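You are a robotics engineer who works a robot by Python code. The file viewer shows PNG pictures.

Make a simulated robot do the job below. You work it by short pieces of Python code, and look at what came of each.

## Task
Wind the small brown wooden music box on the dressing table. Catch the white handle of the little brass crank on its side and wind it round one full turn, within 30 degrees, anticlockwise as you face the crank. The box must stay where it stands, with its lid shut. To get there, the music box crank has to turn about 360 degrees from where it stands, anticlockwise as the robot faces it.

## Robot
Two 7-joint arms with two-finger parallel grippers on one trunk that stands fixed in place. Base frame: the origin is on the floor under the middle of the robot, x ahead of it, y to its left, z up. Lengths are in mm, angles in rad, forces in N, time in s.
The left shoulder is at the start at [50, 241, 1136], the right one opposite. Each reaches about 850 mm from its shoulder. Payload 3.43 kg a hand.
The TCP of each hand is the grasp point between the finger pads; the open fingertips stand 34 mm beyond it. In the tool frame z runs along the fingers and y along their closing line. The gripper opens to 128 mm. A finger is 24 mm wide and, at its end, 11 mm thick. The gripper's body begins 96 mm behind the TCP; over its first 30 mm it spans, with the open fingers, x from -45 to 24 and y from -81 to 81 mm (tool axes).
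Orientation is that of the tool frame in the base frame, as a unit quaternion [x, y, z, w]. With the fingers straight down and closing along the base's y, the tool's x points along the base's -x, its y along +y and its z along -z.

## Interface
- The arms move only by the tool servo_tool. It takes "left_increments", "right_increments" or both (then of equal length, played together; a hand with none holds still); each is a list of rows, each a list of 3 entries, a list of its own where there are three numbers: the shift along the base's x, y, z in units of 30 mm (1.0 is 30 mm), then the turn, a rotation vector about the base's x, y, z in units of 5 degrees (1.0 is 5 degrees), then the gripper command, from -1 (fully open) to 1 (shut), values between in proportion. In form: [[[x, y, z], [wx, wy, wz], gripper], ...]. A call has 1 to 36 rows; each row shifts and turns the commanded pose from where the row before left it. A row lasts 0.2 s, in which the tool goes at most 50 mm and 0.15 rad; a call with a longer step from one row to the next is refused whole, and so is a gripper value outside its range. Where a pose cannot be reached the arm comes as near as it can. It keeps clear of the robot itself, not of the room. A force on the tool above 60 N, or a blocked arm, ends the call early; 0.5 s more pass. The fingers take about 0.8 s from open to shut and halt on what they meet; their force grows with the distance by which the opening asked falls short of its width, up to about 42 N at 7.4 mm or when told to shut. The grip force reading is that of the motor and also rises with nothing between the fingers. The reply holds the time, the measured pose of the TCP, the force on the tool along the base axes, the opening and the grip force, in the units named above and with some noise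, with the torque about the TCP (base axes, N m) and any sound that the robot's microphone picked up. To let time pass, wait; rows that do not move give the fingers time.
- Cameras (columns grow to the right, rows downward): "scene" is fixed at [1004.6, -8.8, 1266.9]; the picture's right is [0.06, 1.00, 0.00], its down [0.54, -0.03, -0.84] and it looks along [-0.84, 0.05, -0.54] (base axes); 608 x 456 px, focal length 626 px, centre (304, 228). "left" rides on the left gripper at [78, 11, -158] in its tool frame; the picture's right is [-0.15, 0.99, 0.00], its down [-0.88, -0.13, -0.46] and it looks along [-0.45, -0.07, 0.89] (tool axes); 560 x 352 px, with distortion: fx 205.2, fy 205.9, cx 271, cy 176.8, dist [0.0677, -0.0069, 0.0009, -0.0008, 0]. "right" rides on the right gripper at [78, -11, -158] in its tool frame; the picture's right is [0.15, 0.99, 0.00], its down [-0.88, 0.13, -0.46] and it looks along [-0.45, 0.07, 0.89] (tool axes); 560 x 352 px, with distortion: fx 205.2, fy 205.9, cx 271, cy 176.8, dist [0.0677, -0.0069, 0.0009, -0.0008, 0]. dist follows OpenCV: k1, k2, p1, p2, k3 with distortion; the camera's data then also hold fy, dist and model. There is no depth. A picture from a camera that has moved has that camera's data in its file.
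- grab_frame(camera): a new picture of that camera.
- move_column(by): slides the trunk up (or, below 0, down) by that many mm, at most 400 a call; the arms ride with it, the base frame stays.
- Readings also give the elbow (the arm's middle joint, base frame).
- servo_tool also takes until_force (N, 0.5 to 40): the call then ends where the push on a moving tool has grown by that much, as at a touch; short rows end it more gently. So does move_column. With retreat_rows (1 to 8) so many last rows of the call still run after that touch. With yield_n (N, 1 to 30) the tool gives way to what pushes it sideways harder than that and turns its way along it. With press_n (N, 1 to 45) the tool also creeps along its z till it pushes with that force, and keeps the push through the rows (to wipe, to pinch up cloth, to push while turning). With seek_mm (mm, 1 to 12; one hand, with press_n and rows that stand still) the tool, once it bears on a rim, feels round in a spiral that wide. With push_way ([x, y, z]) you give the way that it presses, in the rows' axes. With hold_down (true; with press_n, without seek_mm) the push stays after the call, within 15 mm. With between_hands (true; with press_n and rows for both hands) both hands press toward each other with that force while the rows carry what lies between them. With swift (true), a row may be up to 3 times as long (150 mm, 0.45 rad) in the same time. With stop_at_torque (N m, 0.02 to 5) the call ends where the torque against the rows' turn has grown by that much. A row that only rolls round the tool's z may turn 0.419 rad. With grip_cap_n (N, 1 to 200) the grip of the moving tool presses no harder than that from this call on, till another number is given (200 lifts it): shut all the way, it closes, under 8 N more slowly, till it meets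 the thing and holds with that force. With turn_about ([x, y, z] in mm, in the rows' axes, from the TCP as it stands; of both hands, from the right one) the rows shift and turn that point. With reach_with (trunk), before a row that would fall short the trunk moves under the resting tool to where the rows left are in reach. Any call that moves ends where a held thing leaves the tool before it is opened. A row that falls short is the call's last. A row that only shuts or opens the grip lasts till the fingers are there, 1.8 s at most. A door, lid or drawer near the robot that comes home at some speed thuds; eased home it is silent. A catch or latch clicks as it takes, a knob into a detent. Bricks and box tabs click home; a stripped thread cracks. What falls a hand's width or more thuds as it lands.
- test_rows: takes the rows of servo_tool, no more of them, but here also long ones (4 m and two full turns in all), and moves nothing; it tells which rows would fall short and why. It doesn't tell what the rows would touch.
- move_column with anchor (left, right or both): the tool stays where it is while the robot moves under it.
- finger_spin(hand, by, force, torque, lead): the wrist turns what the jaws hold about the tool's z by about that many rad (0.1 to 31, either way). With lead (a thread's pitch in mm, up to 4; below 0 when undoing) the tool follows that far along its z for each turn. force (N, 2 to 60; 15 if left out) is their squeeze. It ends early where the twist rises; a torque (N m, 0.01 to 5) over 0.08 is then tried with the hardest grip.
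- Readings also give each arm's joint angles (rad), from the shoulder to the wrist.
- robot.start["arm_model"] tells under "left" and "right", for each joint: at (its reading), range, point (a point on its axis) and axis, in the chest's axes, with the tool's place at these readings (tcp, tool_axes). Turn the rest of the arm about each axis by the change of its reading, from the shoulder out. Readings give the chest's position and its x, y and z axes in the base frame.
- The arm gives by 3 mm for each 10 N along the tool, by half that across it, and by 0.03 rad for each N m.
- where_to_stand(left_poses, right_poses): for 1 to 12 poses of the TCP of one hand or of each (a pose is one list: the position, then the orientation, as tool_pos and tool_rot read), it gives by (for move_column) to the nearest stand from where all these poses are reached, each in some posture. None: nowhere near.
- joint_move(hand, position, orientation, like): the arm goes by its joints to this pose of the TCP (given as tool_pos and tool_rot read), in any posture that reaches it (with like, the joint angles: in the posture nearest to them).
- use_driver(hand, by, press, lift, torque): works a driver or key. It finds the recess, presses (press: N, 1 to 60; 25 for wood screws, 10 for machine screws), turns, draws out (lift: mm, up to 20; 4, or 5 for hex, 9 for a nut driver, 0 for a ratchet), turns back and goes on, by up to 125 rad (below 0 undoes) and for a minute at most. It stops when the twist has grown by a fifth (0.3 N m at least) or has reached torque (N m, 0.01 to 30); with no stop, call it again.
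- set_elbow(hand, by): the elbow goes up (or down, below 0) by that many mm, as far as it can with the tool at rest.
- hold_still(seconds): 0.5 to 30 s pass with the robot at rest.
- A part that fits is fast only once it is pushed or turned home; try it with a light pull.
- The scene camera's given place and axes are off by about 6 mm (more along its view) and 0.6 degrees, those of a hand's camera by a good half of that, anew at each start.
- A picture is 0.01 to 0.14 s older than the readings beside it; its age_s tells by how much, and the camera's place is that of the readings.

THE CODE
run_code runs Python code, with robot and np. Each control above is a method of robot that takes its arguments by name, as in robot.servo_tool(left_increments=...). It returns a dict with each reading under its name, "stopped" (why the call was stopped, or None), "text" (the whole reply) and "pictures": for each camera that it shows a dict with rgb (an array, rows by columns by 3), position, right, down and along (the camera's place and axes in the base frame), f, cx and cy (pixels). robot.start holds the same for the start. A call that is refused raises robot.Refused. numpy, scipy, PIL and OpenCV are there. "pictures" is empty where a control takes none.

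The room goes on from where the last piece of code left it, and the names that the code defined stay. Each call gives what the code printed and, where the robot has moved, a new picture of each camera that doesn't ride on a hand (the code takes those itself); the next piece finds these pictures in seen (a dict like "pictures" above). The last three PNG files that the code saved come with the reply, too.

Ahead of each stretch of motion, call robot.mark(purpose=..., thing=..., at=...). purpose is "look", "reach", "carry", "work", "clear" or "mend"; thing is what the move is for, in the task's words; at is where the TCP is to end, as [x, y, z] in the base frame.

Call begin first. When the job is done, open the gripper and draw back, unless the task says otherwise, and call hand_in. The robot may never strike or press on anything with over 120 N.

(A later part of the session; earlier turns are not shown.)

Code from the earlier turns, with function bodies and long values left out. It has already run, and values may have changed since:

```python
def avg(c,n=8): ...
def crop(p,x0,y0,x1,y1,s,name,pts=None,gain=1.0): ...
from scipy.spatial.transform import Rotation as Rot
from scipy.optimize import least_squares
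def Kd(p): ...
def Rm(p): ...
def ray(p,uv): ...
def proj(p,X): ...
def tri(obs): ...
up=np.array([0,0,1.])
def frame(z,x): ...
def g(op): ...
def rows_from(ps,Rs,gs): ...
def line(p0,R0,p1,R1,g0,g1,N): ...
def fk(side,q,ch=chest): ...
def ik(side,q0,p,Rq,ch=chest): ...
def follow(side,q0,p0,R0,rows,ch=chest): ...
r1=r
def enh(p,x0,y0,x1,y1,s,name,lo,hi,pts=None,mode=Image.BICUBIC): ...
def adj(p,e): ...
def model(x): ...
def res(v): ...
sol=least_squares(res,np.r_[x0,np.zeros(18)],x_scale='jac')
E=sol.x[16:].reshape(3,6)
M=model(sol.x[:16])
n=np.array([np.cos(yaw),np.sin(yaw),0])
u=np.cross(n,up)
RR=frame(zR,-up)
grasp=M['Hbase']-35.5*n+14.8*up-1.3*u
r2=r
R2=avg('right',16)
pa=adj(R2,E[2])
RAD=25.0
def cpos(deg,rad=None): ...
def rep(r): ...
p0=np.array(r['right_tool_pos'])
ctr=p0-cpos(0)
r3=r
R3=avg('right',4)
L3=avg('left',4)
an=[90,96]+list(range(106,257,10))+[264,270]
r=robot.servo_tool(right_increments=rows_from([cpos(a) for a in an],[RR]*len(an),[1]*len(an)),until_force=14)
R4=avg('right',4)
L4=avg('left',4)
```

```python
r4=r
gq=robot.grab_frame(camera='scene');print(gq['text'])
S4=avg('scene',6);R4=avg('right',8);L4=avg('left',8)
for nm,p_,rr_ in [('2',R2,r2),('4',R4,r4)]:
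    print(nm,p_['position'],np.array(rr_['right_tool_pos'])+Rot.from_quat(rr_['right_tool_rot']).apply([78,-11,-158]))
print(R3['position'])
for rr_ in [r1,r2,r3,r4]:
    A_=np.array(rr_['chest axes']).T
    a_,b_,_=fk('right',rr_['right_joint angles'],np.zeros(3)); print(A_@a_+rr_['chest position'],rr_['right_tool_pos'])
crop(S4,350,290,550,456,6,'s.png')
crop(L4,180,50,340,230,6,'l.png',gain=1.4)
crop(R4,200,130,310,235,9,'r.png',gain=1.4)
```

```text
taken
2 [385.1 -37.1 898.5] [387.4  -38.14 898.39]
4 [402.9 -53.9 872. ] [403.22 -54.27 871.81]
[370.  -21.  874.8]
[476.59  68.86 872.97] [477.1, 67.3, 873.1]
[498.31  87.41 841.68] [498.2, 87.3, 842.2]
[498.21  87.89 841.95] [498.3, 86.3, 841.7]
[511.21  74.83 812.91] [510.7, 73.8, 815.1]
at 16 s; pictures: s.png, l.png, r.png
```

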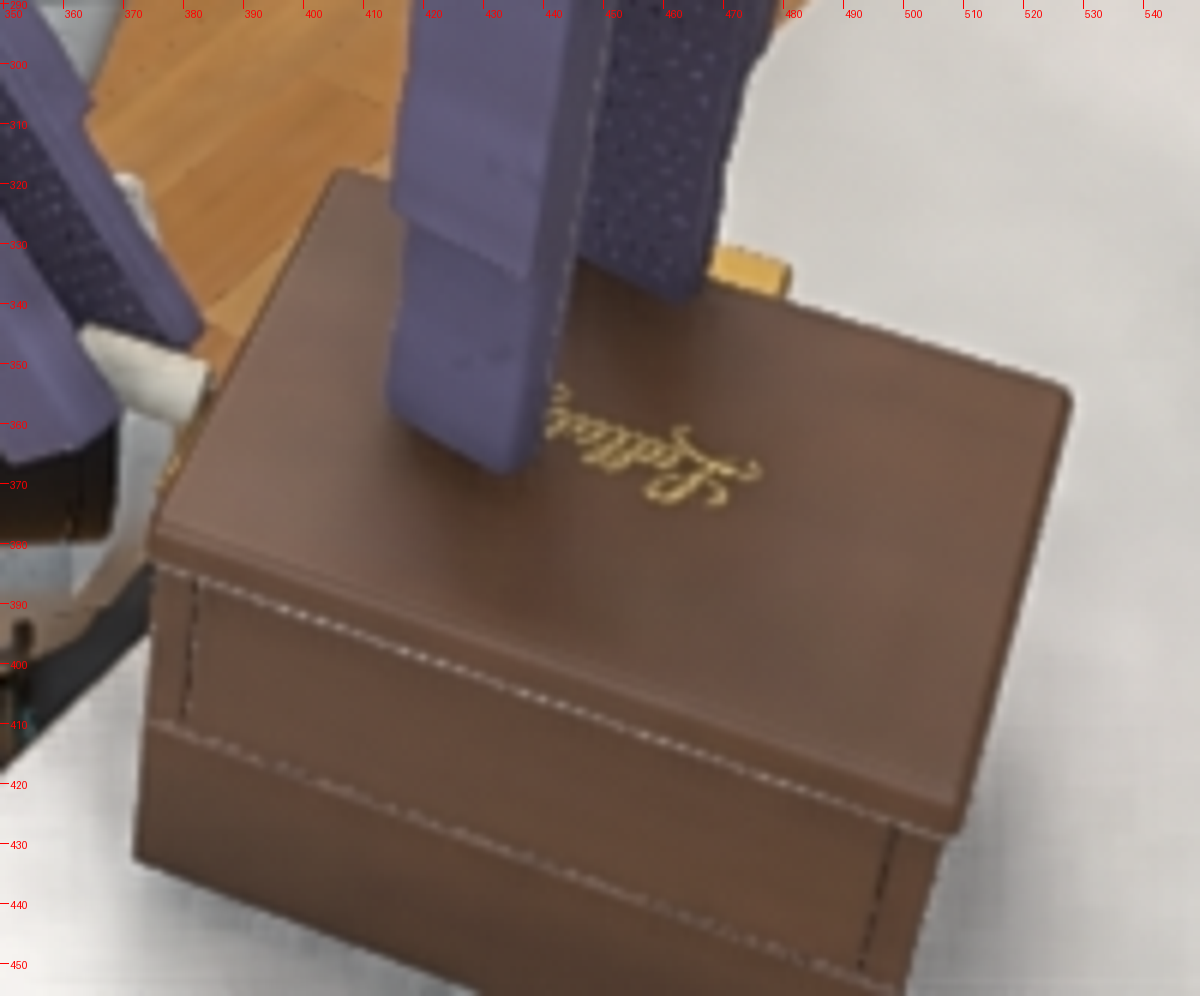

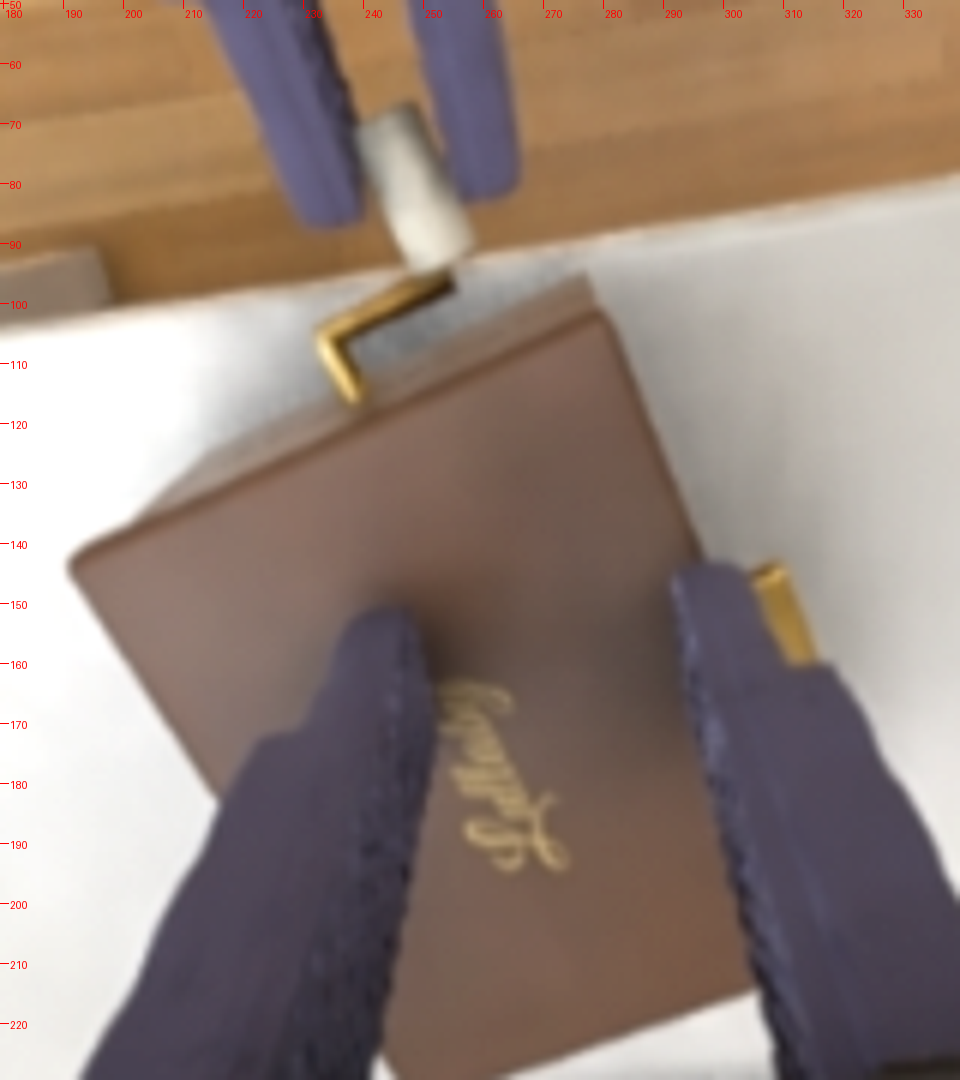

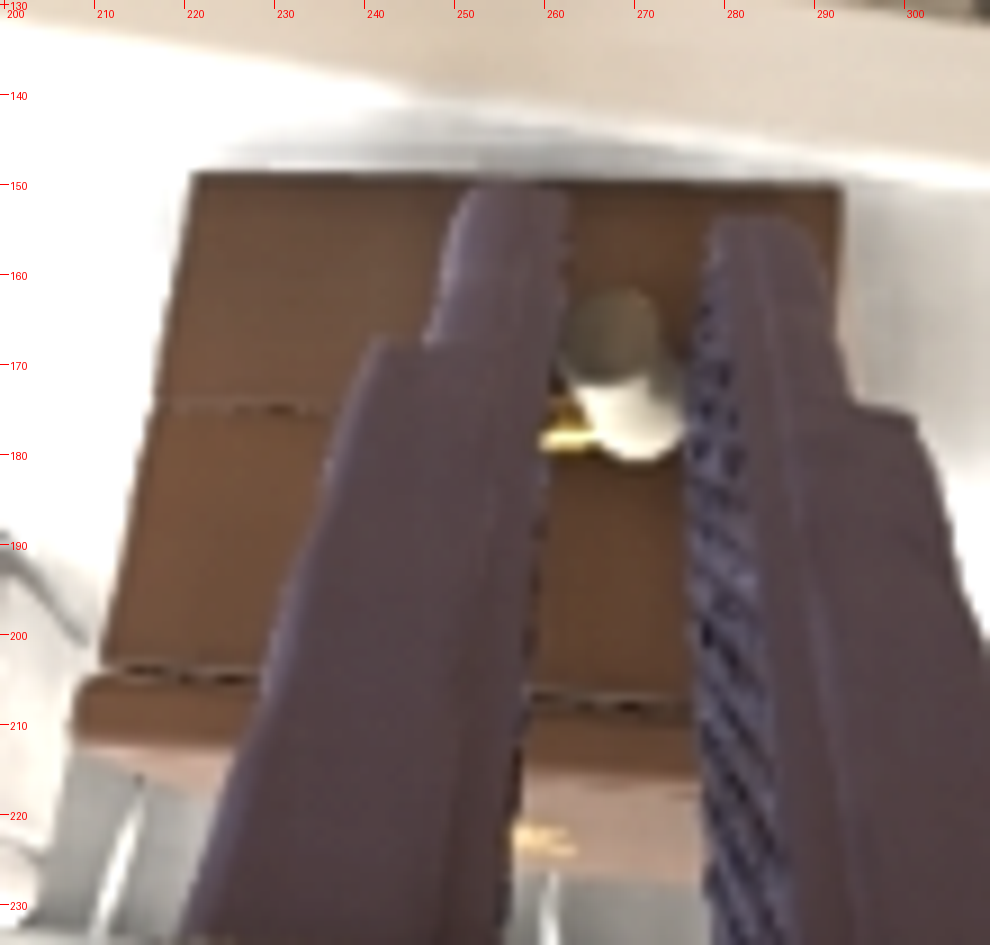

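```python
xb=sol.x[:16].copy()
def mod2(v):   # ox,oy,yaw,theta,R
    x=xb.copy();x[0],x[1],x[3]=v[:3]; m=model(x)
    n_=np.array([np.cos(v[2]),np.sin(v[2]),0]);u_=np.cross(n_,up);O=x[:3]
    hub=O+0.35*u_+(xb[9]-v[4])*up; e=v[4]*(up*np.cos(v[3])-u_*np.sin(v[3]))
    m['Sh']=hub+xb[6]*n_; m['Ebm']=hub-11*n_; m['Htip']=hub+e-xb[10]*n_; m['Hbase']=hub+e-xb[11]*n_; m['Et']=hub+e-11*n_
    m['ctr']=(m['A']+m['C'])/2
    return m
def fit(OO,th0=90,Rfix=None):
    def f(v):
        m=mod2(v);return np.r_[np.concatenate([proj(adj(p,E[i]),m[k])[0]-uv for k,p,i,uv in OO]),(v[4]-(Rfix or 25))*(10 if Rfix else .1)]
    s=least_squares(f,[xb[0],xb[1],xb[3],np.radians(th0),25],x_scale=[1,1,.01,.03,1]);m=mod2(s.x)
    d=m['ctr']-(M['A']+M['C'])/2; dh=m['Sh']-M['Sh']
    print('dyaw %.1f  centre shift n %.1f u %.1f  hub shift n %.1f u %.1f theta %.1f R %.2f rms %.2f'%(np.degrees(s.x[2]-xb[3]),d@n,d@u,dh@n,dh@u,np.degrees(s.x[3]),s.x[4],np.sqrt(np.mean(s.fun**2))))
    return s.x,m,s.fun
v4,m4,f4=fit([('A',S4,0,(405.3,317)),('B',S4,0,(374.5,376)),('C',S4,0,(509.5,424)),('D',S4,0,(528.7,354.7)),('Bb',S4,0,(371.5,432.5)),('Hbase',S4,0,(382.7,354.5)),
('A',L4,1,(280.3,100.5)),('B',L4,1,(190,143.3)),('Ab',L4,1,(277.3,94.3)),('Sh',L4,1,(238.7,116.3)),('Ebm',L4,1,(233.7,105.3)),('Htip',L4,1,(243.5,68)),('Hbase',L4,1,(253.8,93)),('Et',L4,1,(254.7,95.5)),
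('Bb',R4,2,(220.7,148.5)),('Ab',R4,2,(293.3,149.9)),('Htip',R4,2,(267.3,166.8)),('Hbase',R4,2,(270.3,175.3))])
print(f4.round(1))
v3,m3,f3=fit([('A',L3,1,(318.3,98.5)),('B',L3,1,(214,115.5)),('Sh',L3,1,(265.5,103.3)),('Ebm',L3,1,(264,90.5)),('Htip',L3,1,(285.5,56)),('Hbase',L3,1,(288,85)),('Et',L3,1,(288,87.7)),('Bb',R3,2,(211.3,135.3)),('Ab',R3,2,(287.3,146.7)),('Htip',R3,2,(269.3,166.3)),('Hbase',R3,2,(267.5,175.2))])
print(f3.round(1))
Rt=Rot.from_quat(r4['right_tool_rot']);print('handle in tool',[Rt.inv().apply(m4[k]-r4['right_tool_pos']) for k in('Htip','Hbase')])
Rt=Rot.from_quat(r3['right_tool_rot']);print('at first',[Rt.inv().apply(M[k]-r3['right_tool_pos']) for k in('Htip','Hbase')])
# pivot
dy=v4[2]-xb[3];Rz=Rot.from_rotvec([0,0,dy]).as_matrix()[:2,:2]
piv=np.linalg.solve(np.eye(2)-Rz,v4[:2]-Rz@xb[:2]);print('pivot',piv,(piv-xb[:2])@n[:2],(piv-xb[:2])@u[:2])
```

```text
dyaw 15.3  centre shift n 7.5 u 17.0  hub shift n 9.7 u 32.6 theta 94.5 R 24.13 rms 0.69
[ 1.7  0.   0.2  0.3  0.4 -0.1  0.3 -0.1  0.4  0.4  1.6  1.4 -0.8  0.6 -0.5 -1.1 -0.6 -0.4  0.5 -0.4 -0.2 -0.8 -1.  -0.4 -0.5 -1.  -0.4 -1.1  0.8 -0.2 -0.3  0.2  0.2  0.8  0.6  0.3 -0.1]
dyaw 0.1  centre shift n -1.0 u -0.5  hub shift n -1.0 u -0.5 theta 81.5 R 24.48 rms 0.65
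[-0.7  1.2 -0.3  0.4  0.2  0.3 -0.3  0.  -0.9  0.  -0.7 -0.8 -0.4 -0.8  0.9 -0.3  1.  -0.   1.2  0.8  0.6 -0.4 -0.1]
handle in tool [array([-2.27, -2.44, 22.24]), array([-18.43,   3.28,  38.42])]
at first [array([ 1.57,  0.18, 19.34]), array([-15.04,   0.05,  36.06])]
pivot [610.2  225.42] 127.77090882938792 -19.462887027576098
at 16 s; pictures: none, as the robot has not moved
```

```python
from scipy.optimize import minimize
def sim(path,mu,F,tau,fixed,Fb,th0=0,s0=0,R_=24.4,r_=5.5,Cu=1.0,Cz=0.6,b0=0):
    # quasi-static, incremental minimisation; path: commanded place (u,z) of the grip point from the hub; s: handle above the grip point
    th,s,b=np.radians(th0),s0,b0;out=[];Fu=0
    ab=lambda x:np.sqrt(x*x+1e-5)
    for cu,cz in path:
        d=np.zeros(3)
        for it in range(3):
            NR=max(F-Fu/2,0);NL=max(F+Fu/2,0)   # Fu: force on the handle along +u
            def J(d):
                t=th+d[0]/R_;hu=b+d[2]-R_*np.sin(t);hz=R_*np.cos(t)-(s+d[1]);w=r_*d[0]/R_*fixed
                return (cu-hu)**2/2/Cu+(cz-hz)**2/2/Cz+tau*1000/R_*ab(d[0])+Fb*ab(d[2])+mu*(NR*ab(d[1]+w)+NL*ab(d[1]-w))
            d=minimize(J,d,method='BFGS').x
            Fu=.5*Fu+.5*(cu-(b+d[2]-R_*np.sin(th+d[0]/R_)))/Cu
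        th+=d[0]/R_;s+=d[1];b+=d[2]
        out.append([np.degrees(th),s,b,Fu,(cz-(R_*np.cos(th)-s))/Cz])
    return np.array(out)
aa=np.radians(np.arange(3,271,3));path=np.c_[-25*np.sin(aa),25*np.cos(aa)-0.8]
for fixed,mu,tau in [(0,1,.06),(0,.5,.06),(0,1,.12),(1,.4,.005),(1,.6,.005),(1,1,.005),(1,1.4,.005),(1,.6,.03),(1,1,.03),(1,.5,.06),(1,1,.06)]:
    o=sim(path,mu,10,tau,fixed,7.5);print(fixed,mu,tau,'at90',o[29],'at270',o[-1],'max th %.0f s %.1f'%(o[:,0].max(),o[:,1].max()))
```

```text
0 1 0.06 at90 [88.41  0.01 -0.02 -0.6  -2.44] at270 [264.77   0.02   0.02   0.7    2.41] max th 265 s 0.0
0 0.5 0.06 at90 [88.39  0.02 -0.02 -0.6  -2.44] at270 [264.82   0.04   0.02   0.7    2.41] max th 265 s 0.1
0 1 0.12 at90 [84.96  0.02 -0.04 -0.67 -4.88] at270 [261.33   0.03   0.04   0.87   4.85] max th 261 s 0.0
1 0.4 0.005 at90 [78.45  4.74 -0.02 -1.1  -1.57] at270 [258.38  -3.17   0.05   1.08   1.57] max th 258 s 9.1
1 0.6 0.005 at90 [77.05  4.86 -0.03 -1.22 -2.34] at270 [80.78  5.08 41.77  7.34  0.61] max th 137 s 10.5
1 1 0.005 at90 [75.56  4.52 -0.04 -1.37 -3.94] at270 [82.28  5.09 41.81  7.38  1.69] max th 135 s 10.1
1 1.4 0.005 at90 [75.43  3.6  -0.05 -1.37 -5.55] at270 [85.43  4.5  41.88  7.45  2.92] max th 135 s 9.3
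1 0.6 0.03 at90 [74.79  5.3  -0.04 -1.45 -3.16] at270 [80.34  5.74 41.75  7.32  1.42] max th 132 s 10.8
1 1 0.03 at90 [74.21  4.57 -0.05 -1.51 -4.79] at270 [82.98  5.34 41.83  7.4   2.6 ] max th 132 s 10.1
1 0.5 0.06 at90 [72.77  5.78 -0.05 -1.69 -3.75] at270 [79.88  6.38 41.73  7.31  2.15] max th 129 s 11.1
1 1 0.06 at90 [73.    4.44 -0.07 -1.64 -5.82] at270 [84.28  5.47 41.86  7.43  3.73] max th 130 s 9.9
at 16 s; pictures: none, as the robot has not moved
```

```python
def mk(Au,Ab,At,end=368):
    a=np.arange(90,end+1,3.);t=np.radians(a)
    Az=np.interp(a,[90,180,270,360],[Ab,Ab,At,At])
    return np.c_[-Au*np.sin(t),Az*np.cos(t)]
for F,Au,Ab,At in [(4,28.5,29,28),(4,28,31,29),(6,29,30,29)]:
  print('---',F,Au,Ab,At)
  for fixed,mu,tau in [(0,.6,.06),(1,.5,.005),(1,1,.005),(1,.6,.03),(1,1,.03),(1,.6,.05),(1,1,.06)]:
    o=sim(mk(Au,Ab,At),mu,F,tau,fixed,12,th0=88,s0=1);print(fixed,mu,tau,'at180',o[30,:2],'at270',o[60,:2],'end',o[-1,:3],'s %.1f..%.1f'%(o[:,1].min(),o[:,1].max()),'Fmax',abs(o[:,3:]).max(0))
```

```text
--- 4 28.5 29 28
0 0.6 0.06 at180 [175.03   2.33] at270 [271.84   2.34] end [361.13  -1.43   0.03] s -1.4..2.4 Fmax [4.21 4.8 ]
1 0.5 0.005 at180 [177.37   4.97] at270 [288.07   9.27] end [364.55  -3.85   0.03] s -3.9..9.7 Fmax [6.11 4.  ]
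1 1 0.005 at180 [176.12   4.7 ] at270 [290.23  10.72] end [364.47  -0.84   0.04] s -1.3..11.8 Fmax [7.61 8.  ]
1 0.6 0.03 at180 [174.18   5.64] at270 [276.59   4.46] end [361.74  -4.27   0.03] s -4.3..7.2 Fmax [4.52 4.8 ]
1 1 0.03 at180 [171.73   6.86] at270 [286.06   9.46] end [362.56  -1.23   0.05] s -1.2..9.8 Fmax [6.48 8.  ]
1 0.6 0.05 at180 [171.86   6.21] at270 [269.73   1.68] end [359.69  -4.59   0.03] s -5.5..7.4 Fmax [4.34 4.19]
1 1 0.06 at180 [166.68   8.5 ] at270 [271.63   3.29] end [357.64  -4.95   0.04] s -5.0..8.5 Fmax [5.6  5.85]
--- 4 28 31 29
0 0.6 0.06 at180 [175.08   4.14] at270 [275.73   4.14] end [361.    -2.25   0.02] s -2.3..4.2 Fmax [4.43 4.8 ]
1 0.5 0.005 at180 [177.37   6.97] at270 [287.12   8.71] end [364.42  -4.83   0.02] s -4.8..9.5 Fmax [5.74 4.  ]
1 1 0.005 at180 [177.38   5.23] at270 [290.43  10.78] end [364.46  -1.6    0.03] s -1.6..11.8 Fmax [7.31 8.  ]
1 0.6 0.03 at180 [174.18   7.63] at270 [273.58   3.01] end [361.6   -5.27   0.03] s -5.3..8.2 Fmax [3.75 4.42]
1 1 0.03 at180 [173.13   7.68] at270 [283.04   7.96] end [362.59  -1.92   0.04] s -1.9..8.1 Fmax [5.34 8.  ]
1 0.6 0.05 at180 [171.84   8.12] at270 [268.62   1.14] end [359.54  -5.59   0.02] s -6.4..8.4 Fmax [3.66 3.97]
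1 1 0.06 at180 [169.3    8.78] at270 [269.04   2.04] end [357.07  -6.39   0.03] s -6.4..9.1 Fmax [4.65 5.26]
--- 6 29 30 29
0 0.6 0.06 at180 [175.5   1.6] at270 [270.34   1.63] end [361.13  -0.64   0.04] s -0.6..1.6 Fmax [4.59 7.2 ]
1 0.5 0.005 at180 [176.24   6.14] at270 [286.08   8.63] end [364.47  -3.42   0.04] s -3.4..9.6 Fmax [6.87 6.  ]
1 1 0.005 at180 [173.97   6.15] at270 [289.57  11.19] end [364.35   1.17   0.06] s -0.5..11.8 Fmax [ 8.12 12.  ]
1 0.6 0.03 at180 [172.66   6.95] at270 [274.94   4.01] end [361.4   -4.3    0.04] s -4.3..7.9 Fmax [4.85 5.91]
1 1 0.03 at180 [170.1    7.69] at270 [281.66   7.96] end [362.4    0.19   0.05] s 0.2..8.3 Fmax [ 5.88 10.98]
1 0.6 0.05 at180 [170.17   7.52] at270 [269.62   1.93] end [358.43  -5.81   0.03] s -6.1..8.1 Fmax [4.57 5.08]
1 1 0.06 at180 [166.42   8.48] at270 [270.02   3.04] end [356.61  -5.23   0.04] s -5.2..9.1 Fmax [5.89 6.8 ]
at 16 s; pictures: none, as the robot has not moved
```

```python
cmd=cpos(270)           # commanded place of the right TCP, from ctr
tgt=cmd-53*u-2*n
robot.mark(purpose='mend',thing='music box (back to where it stood)',at=(ctr+tgt).tolist())
r=robot.servo_tool(right_increments=line(cmd,RR,tgt,RR,1,1,14));cmd=tgt
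rep(r)
S5=avg('scene',4);R5=avg('right',6);L5=avg('left',6)
ref=np.array([M[k] for k in['A','B','C','D','Ab','Bb','Sh']])
crop(S5,350,290,550,456,6,'s.png',proj(adj(S5,E[0]),ref))
crop(R5,200,110,330,225,8,'r.png',proj(adj(R5,E[2]),ref),gain=1.4)
crop(L5,200,30,340,135,8,'l.png',proj(adj(L5,E[1]),ref),gain=1.4)
```

```text
t 18.6 stop None ang 89.8 rad 25.2 n 0.5 F(n,u,z) [ 4.41  5.07 -0.3 ] T [-0.1   0.09 -0.23] open 11.5 7.9 | left [567.4, 155.3, 873.3] [-4.0, 1.3, 10.9] [('left_still pressing with', 10)]
at 19 s; pictures: scene, s.png, r.png, l.png
```

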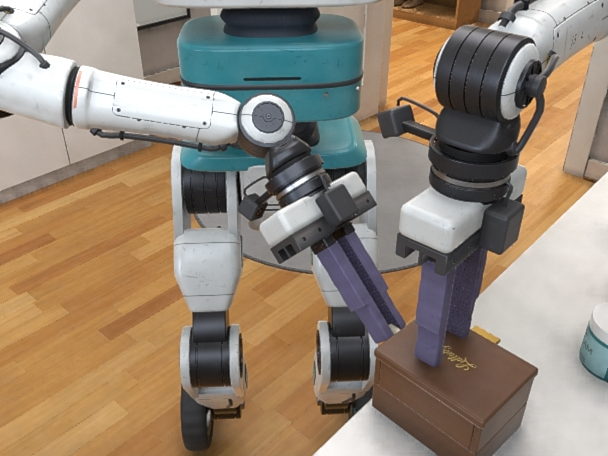

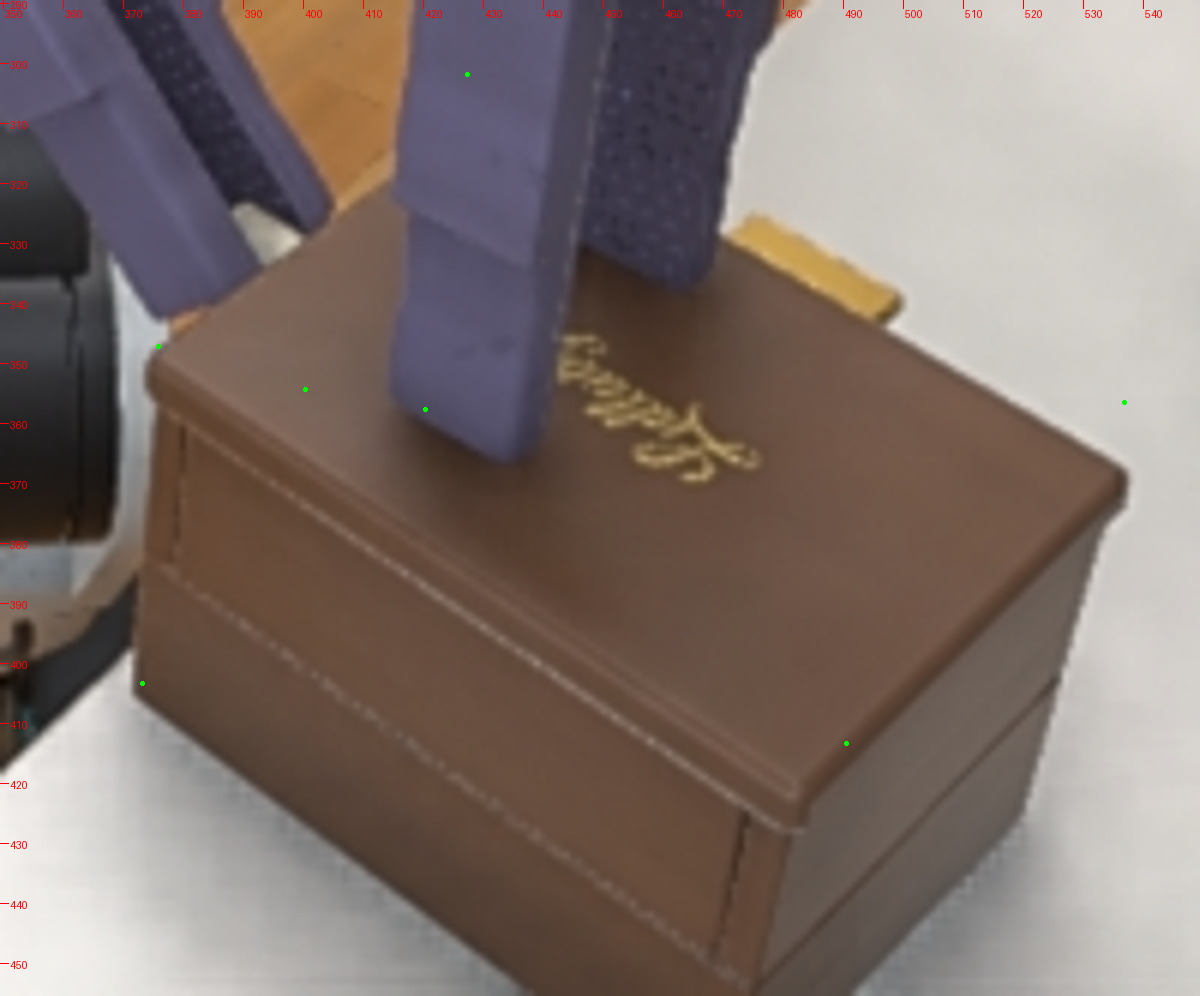

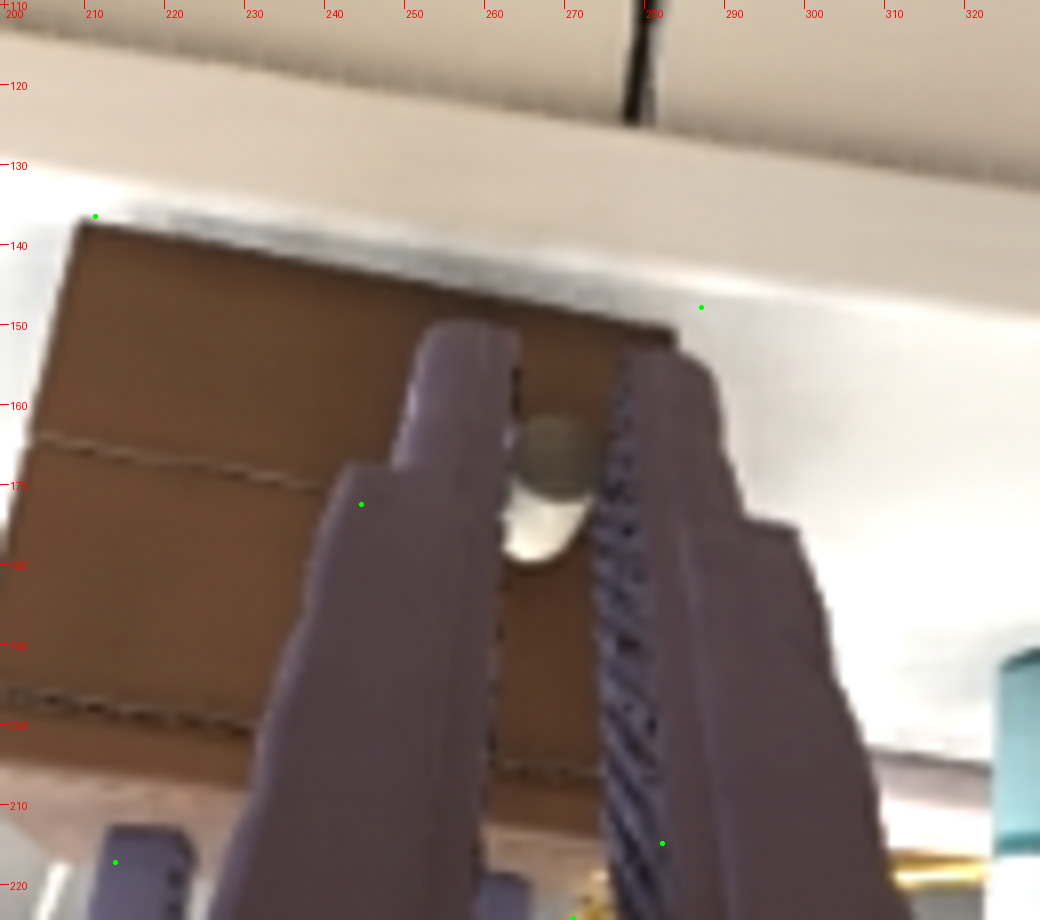

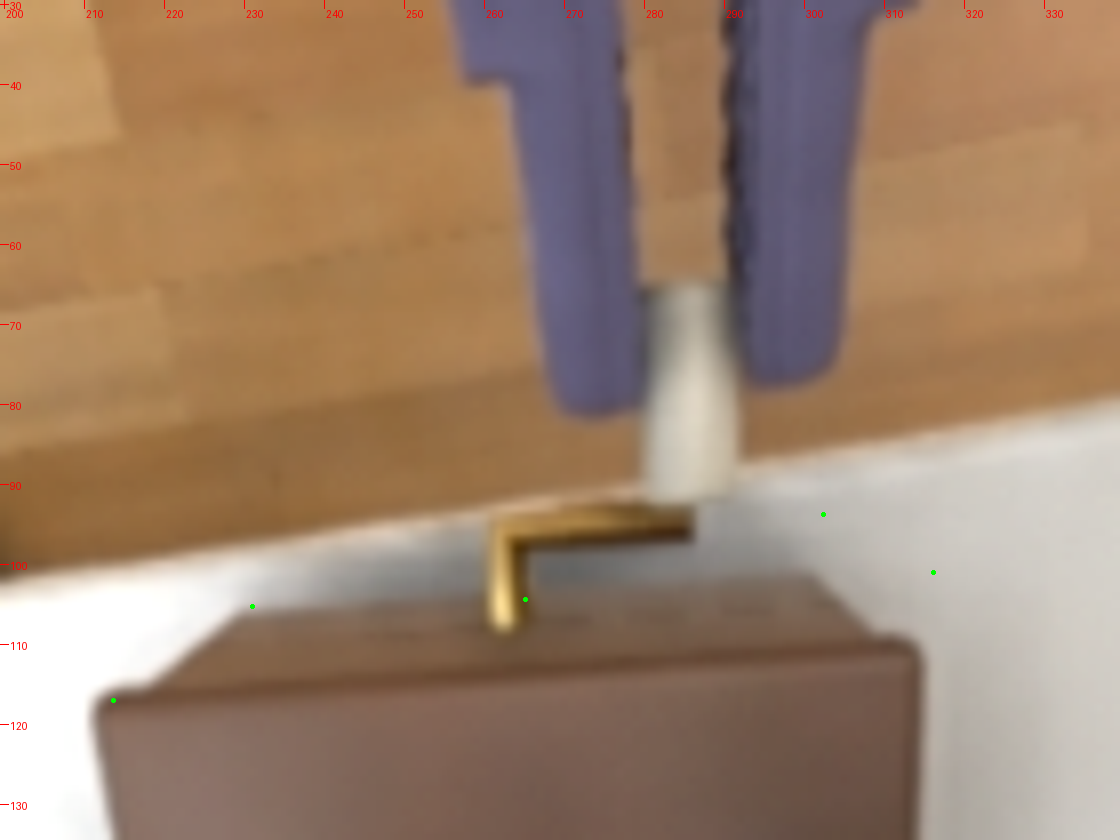

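```python
r5=r
v5,m5,f5=fit([('B',S5,0,(374,348.5)),('C',S5,0,(483,422)),('D',S5,0,(537.3,367.5)),('Bb',S5,0,(371.5,404.5)),
('A',L5,1,(314.5,109)),('B',L5,1,(211,116.3)),('Sh',L5,1,(262.3,108)),('Ebm',L5,1,(262,95.3)),('Htip',L5,1,(285,64.6)),('Hbase',L5,1,(285.7,92)),('Et',L5,1,(286,94.3)),('Bb',R5,2,(209.3,136.5)),('Ab',R5,2,(284,150.3)),('Htip',R5,2,(269.3,166.8)),('Hbase',R5,2,(266,175))])
print(f5.round(1))
Rt=Rot.from_quat(r5['right_tool_rot']);print('handle in tool',[Rt.inv().apply(m5[k]-r5['right_tool_pos']) for k in('Htip','Hbase')])
print(r5['text'])
```

```text
dyaw -4.7  centre shift n 3.1 u 7.5  hub shift n 3.3 u 2.6 theta 89.0 R 24.63 rms 0.45
[-0.  -0.2 -0.5 -0.5  0.5 -0.3 -0.   0.2 -1.   1.  -0.   0.6  0.9  0.2  0.2  0.2  0.1 -0.2  0.1 -0.8 -0.1 -0.5 -0.1 -0.5 -0.  -0.3  0.1  0.5 -0.3 -0.5 -0. ]
handle in tool [array([-2.32,  0.35, 22.31]), array([-18.83,  -1.36,  39.04])]
clock: 18.6
left_tool_pos: [567.4, 155.3, 873.3]
left_tool_rot: [-0.382, 0.924, 0.0, -0.001]
left_force: [-4.0, 1.3, 10.9]
left_still pressing with: 10
left_torque: [-0.05, 0.11, -0.04]
left_opening: 40.6
left_gripper_force: 0.1
left_joint angles: [1.567, 0.428, -1.653, 1.21, 1.599, -1.492, 1.562]
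left_elbow: [340.6, 349.9, 1132.7]
right_tool_pos: [480.9, 104.6, 816.8]
right_tool_rot: [-0.349, 0.854, 0.14, 0.359]
right_force: [6.7, -0.5, -0.3]
right_torque: [-0.01, -0.13, -0.23]
right_opening: 11.5
right_gripper_force: 7.9
right_joint angles: [1.286, 0.269, -1.761, 1.782, -2.611, 0.908, -2.032]
right_elbow: [338.5, -303.6, 1047.5]
right joints allow a turn about the tool's z of: [5.934, -2.094]
trunk travel left (down, up): [-307.0, 94.0]
chest position: [-0.0, 0.4, 1134.5]
chest axes: [[1.0, 0.0, 0.0007], [0.0, 1.0, 0.0003], [-0.0007, -0.0003, 1.0]]
at 19 s; pictures: none, as the robot has not moved
```

```python
O0=xb[:3]; RL=frame(-up,-n)
pl=np.array(r5['left_tool_pos']);Rl=Rot.from_quat(r5['left_tool_rot'])
gl=O0+n*28+up*(32-19)
over=gl.copy();over[2]=pl[2]+14
ps=[pl,pl+up*5,pl+up*11+(over-pl)*[.1,.1,0],pl+up*14+(over-pl)*[.35,.35,0],pl+up*15+(over-pl)*[.65,.65,0],pl+up*15+(over-pl)*[.9,.9,0],over]
rv=(RL*Rl.inv()).as_rotvec()
rl=rows_from(ps,[Rot.from_rotvec(rv*a)*Rl for a in np.linspace(0,1,7)],[g(40),g(40),g(80),g(120),g(120),g(120),g(120)])
z0=[[0,0,0],[0,0,0],1]
cc=[cmd]+[cpos(a,29)+2*n for a in range(120,371,30)]
tr=[z0]*7+rows_from(cc,[RR]*len(cc),[1]*len(cc))
tl=rl+[[((gl-over)/30).tolist(),[0,0,0],g(120)]];tl+=[[[0,0,0],[0,0,0],g(92)]]*(len(tr)-len(tl))
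t=robot.test_rows(left_increments=tl,right_increments=tr)['text'];print(t,gl)
if t.startswith('every'):
    robot.mark(purpose='mend',thing='music box (hold it by its sides)',at=gl.tolist())
    r=robot.servo_tool(left_increments=rl);rep(r);print(r['left_opening'],r['left_tool_rot'],over)
    L6=avg('left',4);crop(L6,160,30,400,230,5,'l.png',proj(adj(L6,E[1]),ref),gain=1.4)
```

```text
every row is in reach [553.05 141.35 855.07]
t 20.1 stop None ang 90.2 rad 28.6 n -0.5 F(n,u,z) [ 0.65  2.19 -0.2 ] T [-0.08  0.05 -0.2 ] open 12.0 8.4 | left [553.4, 141.5, 882.9] [-0.3, 0.4, 0.4] []
119.7 [-0.381, 0.925, 0.0, -0.002] [553.05 141.35 887.3 ]
at 20 s; pictures: scene, l.png
```

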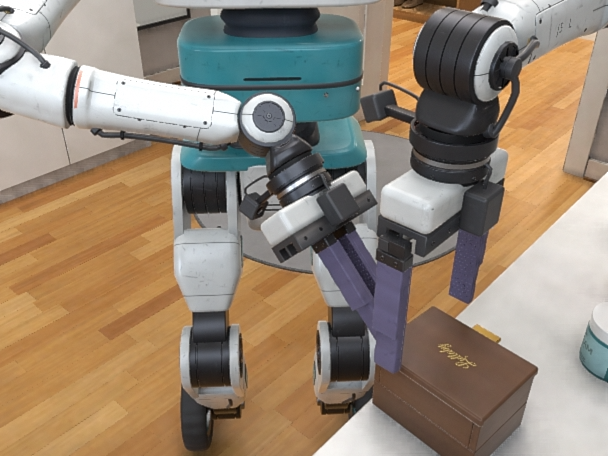

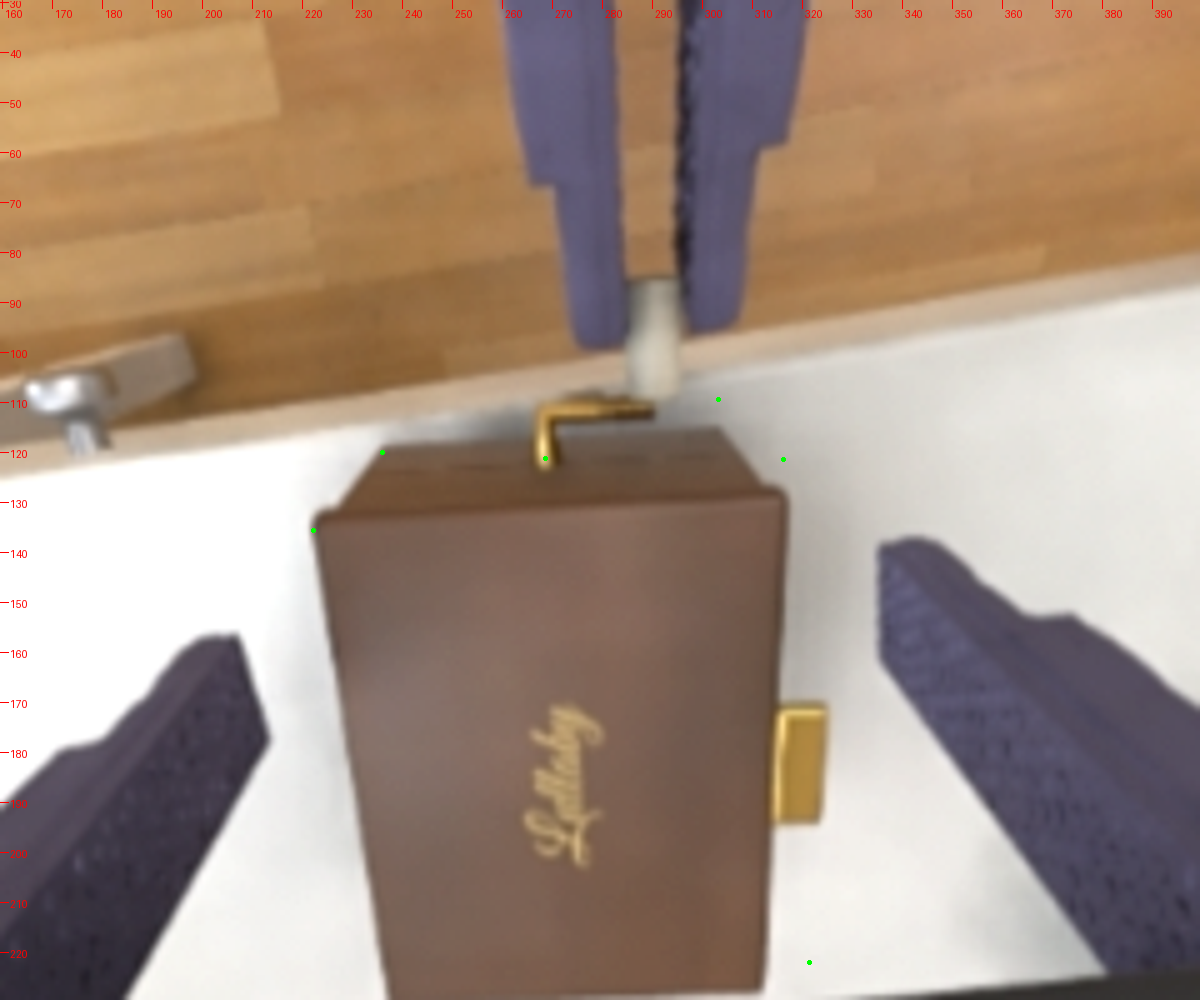

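```python
pl=np.array(r['left_tool_pos'])
rl=line(pl,RL,gl,RL,g(120),g(120),6)+[[[0,0,0],[0,0,0],g(104)],[[0,0,0],[0,0,0],g(82)]]
r=robot.servo_tool(left_increments=rl,grip_cap_n=30);rep(r);print(r['text'])
def look(x0=200,y0=110):
    global Sx,Lx,Rx
    Sx=avg('scene',3);Rx=avg('right',5);Lx=avg('left',5)
    crop(Sx,340,270,550,456,5,'s.png',proj(adj(Sx,E[0]),ref))
    crop(Rx,x0,y0,x0+140,y0+115,7,'r.png',proj(adj(Rx,E[2]),ref),gain=1.4)
    crop(Lx,200,55,340,165,7,'l.png',proj(adj(Lx,E[1]),ref),gain=1.4)
look()
```

```text
t 22.7 stop None ang 90.8 rad 30.3 n -0.8 F(n,u,z) [1.6  1.41 0.11] T [-0.03  0.01 -0.11] open 12.0 8.5 | left [552.2, 142.5, 855.5] [-0.1, -0.6, -1.0] []
clock: 22.7
left_tool_pos: [552.2, 142.5, 855.5]
left_tool_rot: [-0.381, 0.925, -0.001, 0.0]
left_force: [-0.1, -0.6, -1.0]
left_mean force: [-0.2, -0.19, 0.05]
left_torque: [-0.05, -0.06, -0.02]
left_opening: 95.6
left_gripper_force: 28.8
left_joint angles: [1.531, 0.428, -1.649, 1.274, 1.562, -1.468, 1.628]
left_elbow: [339.8, 352.0, 1123.1]
right_tool_pos: [476.4, 107.2, 816.3]
right_tool_rot: [-0.353, 0.854, 0.144, 0.354]
right_force: [1.9, 0.7, 0.4]
right_mean force: [2.13, 0.12, 0.11]
right_torque: [-0.01, -0.03, -0.11]
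right_opening: 12.0
right_gripper_force: 8.5
right_joint angles: [1.288, 0.267, -1.761, 1.787, -2.604, 0.902, -2.035]
right_elbow: [338.5, -303.6, 1047.5]
left joints allow a turn about the tool's z of: [4.538, -1.396]
trunk travel left (down, up): [-307.0, 94.0]
chest position: [-0.1, 1.1, 1134.8]
chest axes: [[1.0, 0.0, 0.0], [0.0, 1.0, 0.0], [0.0, 0.0, 1.0]]
at 23 s; pictures: scene, s.png, r.png, l.png
```

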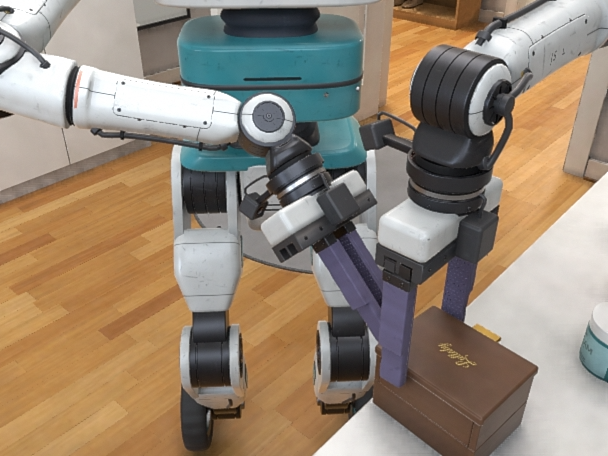

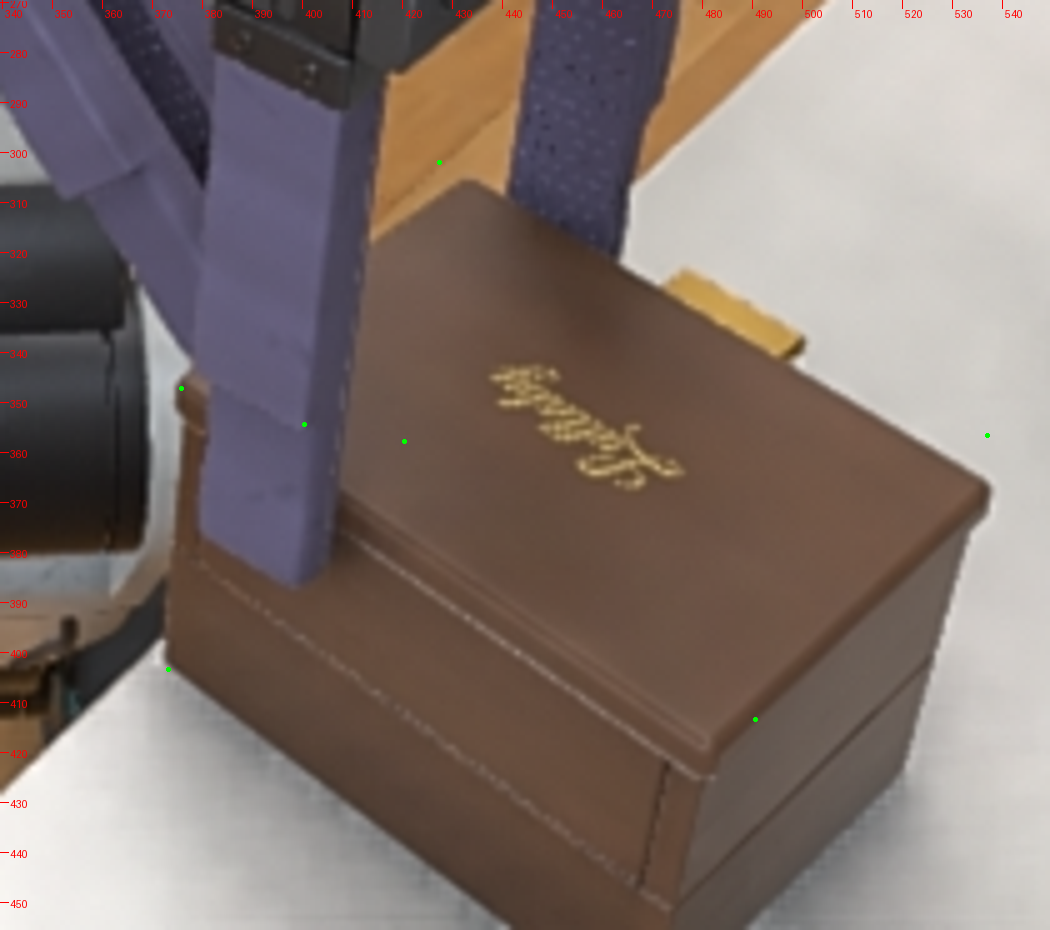

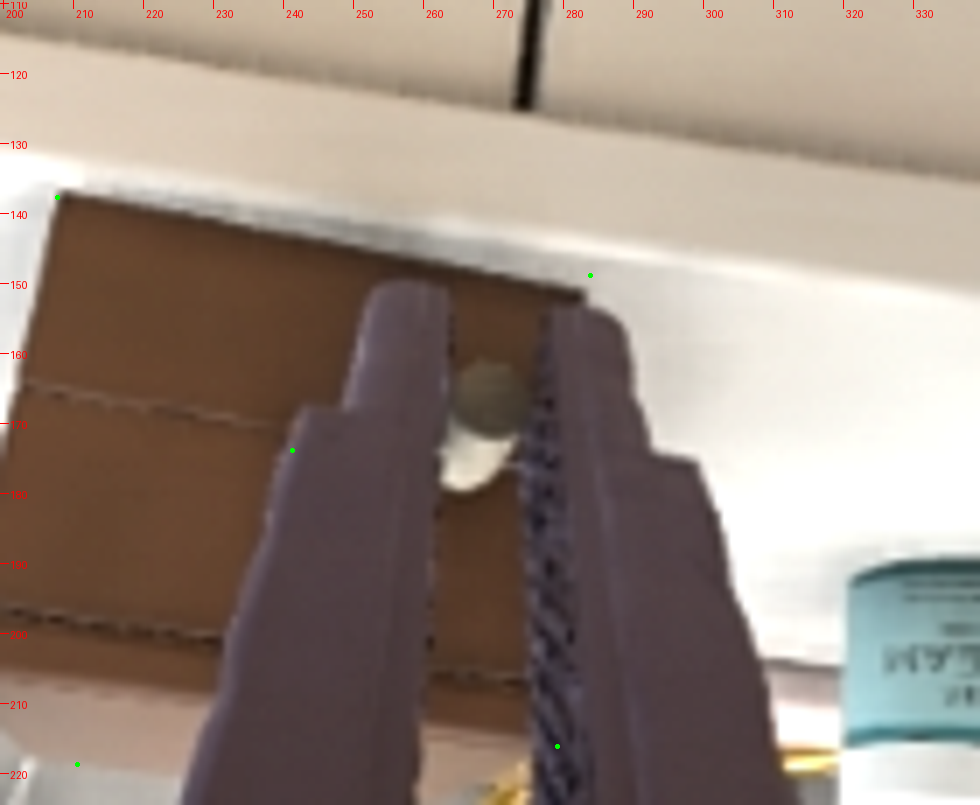

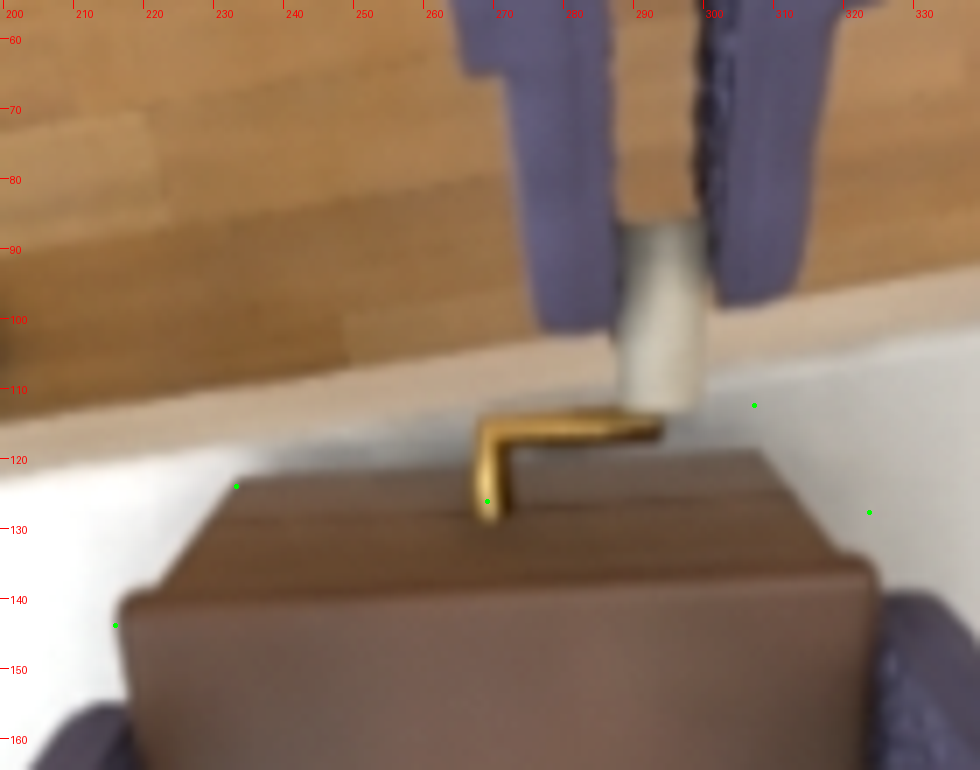

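```python
r=robot.servo_tool(left_increments=[[[0,0,0],[0,0,0],1]],grip_cap_n=30);rep(r);print(r['text'])
look()
```

```text
t 23.4 stop None ang 90.8 rad 30.3 n -0.8 F(n,u,z) [0.93 0.32 0.44] T [-0.01  0.04 -0.13] open 12.0 8.5 | left [552.2, 142.5, 855.5] [0.2, 0.3, 0.7] []
clock: 23.4
left_tool_pos: [552.2, 142.5, 855.5]
left_tool_rot: [-0.381, 0.925, -0.001, 0.0]
left_force: [0.2, 0.3, 0.7]
left_mean force: [-0.25, 0.14, 0.13]
left_torque: [-0.01, 0.0, 0.03]
left_opening: 95.6
left_gripper_force: 25.2
left_joint angles: [1.531, 0.428, -1.649, 1.274, 1.562, -1.468, 1.628]
left_elbow: [339.8, 352.0, 1123.1]
right_tool_pos: [476.4, 107.2, 816.3]
right_tool_rot: [-0.353, 0.854, 0.144, 0.354]
right_force: [1.0, 0.9, 0.7]
right_mean force: [0.89, 0.43, 0.44]
right_torque: [0.02, -0.03, -0.13]
right_opening: 12.0
right_gripper_force: 8.5
right_joint angles: [1.288, 0.269, -1.761, 1.787, -2.602, 0.902, -2.035]
right_elbow: [338.5, -303.6, 1047.5]
left joints allow a turn about the tool's z of: [4.538, -1.396]
trunk travel left (down, up): [-307.0, 94.0]
chest position: [-0.1, 1.1, 1134.8]
chest axes: [[1.0, 0.0, 0.0], [0.0, 1.0, 0.0], [0.0, 0.0, 1.0]]
at 23 s; pictures: scene, s.png, r.png, l.png
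```

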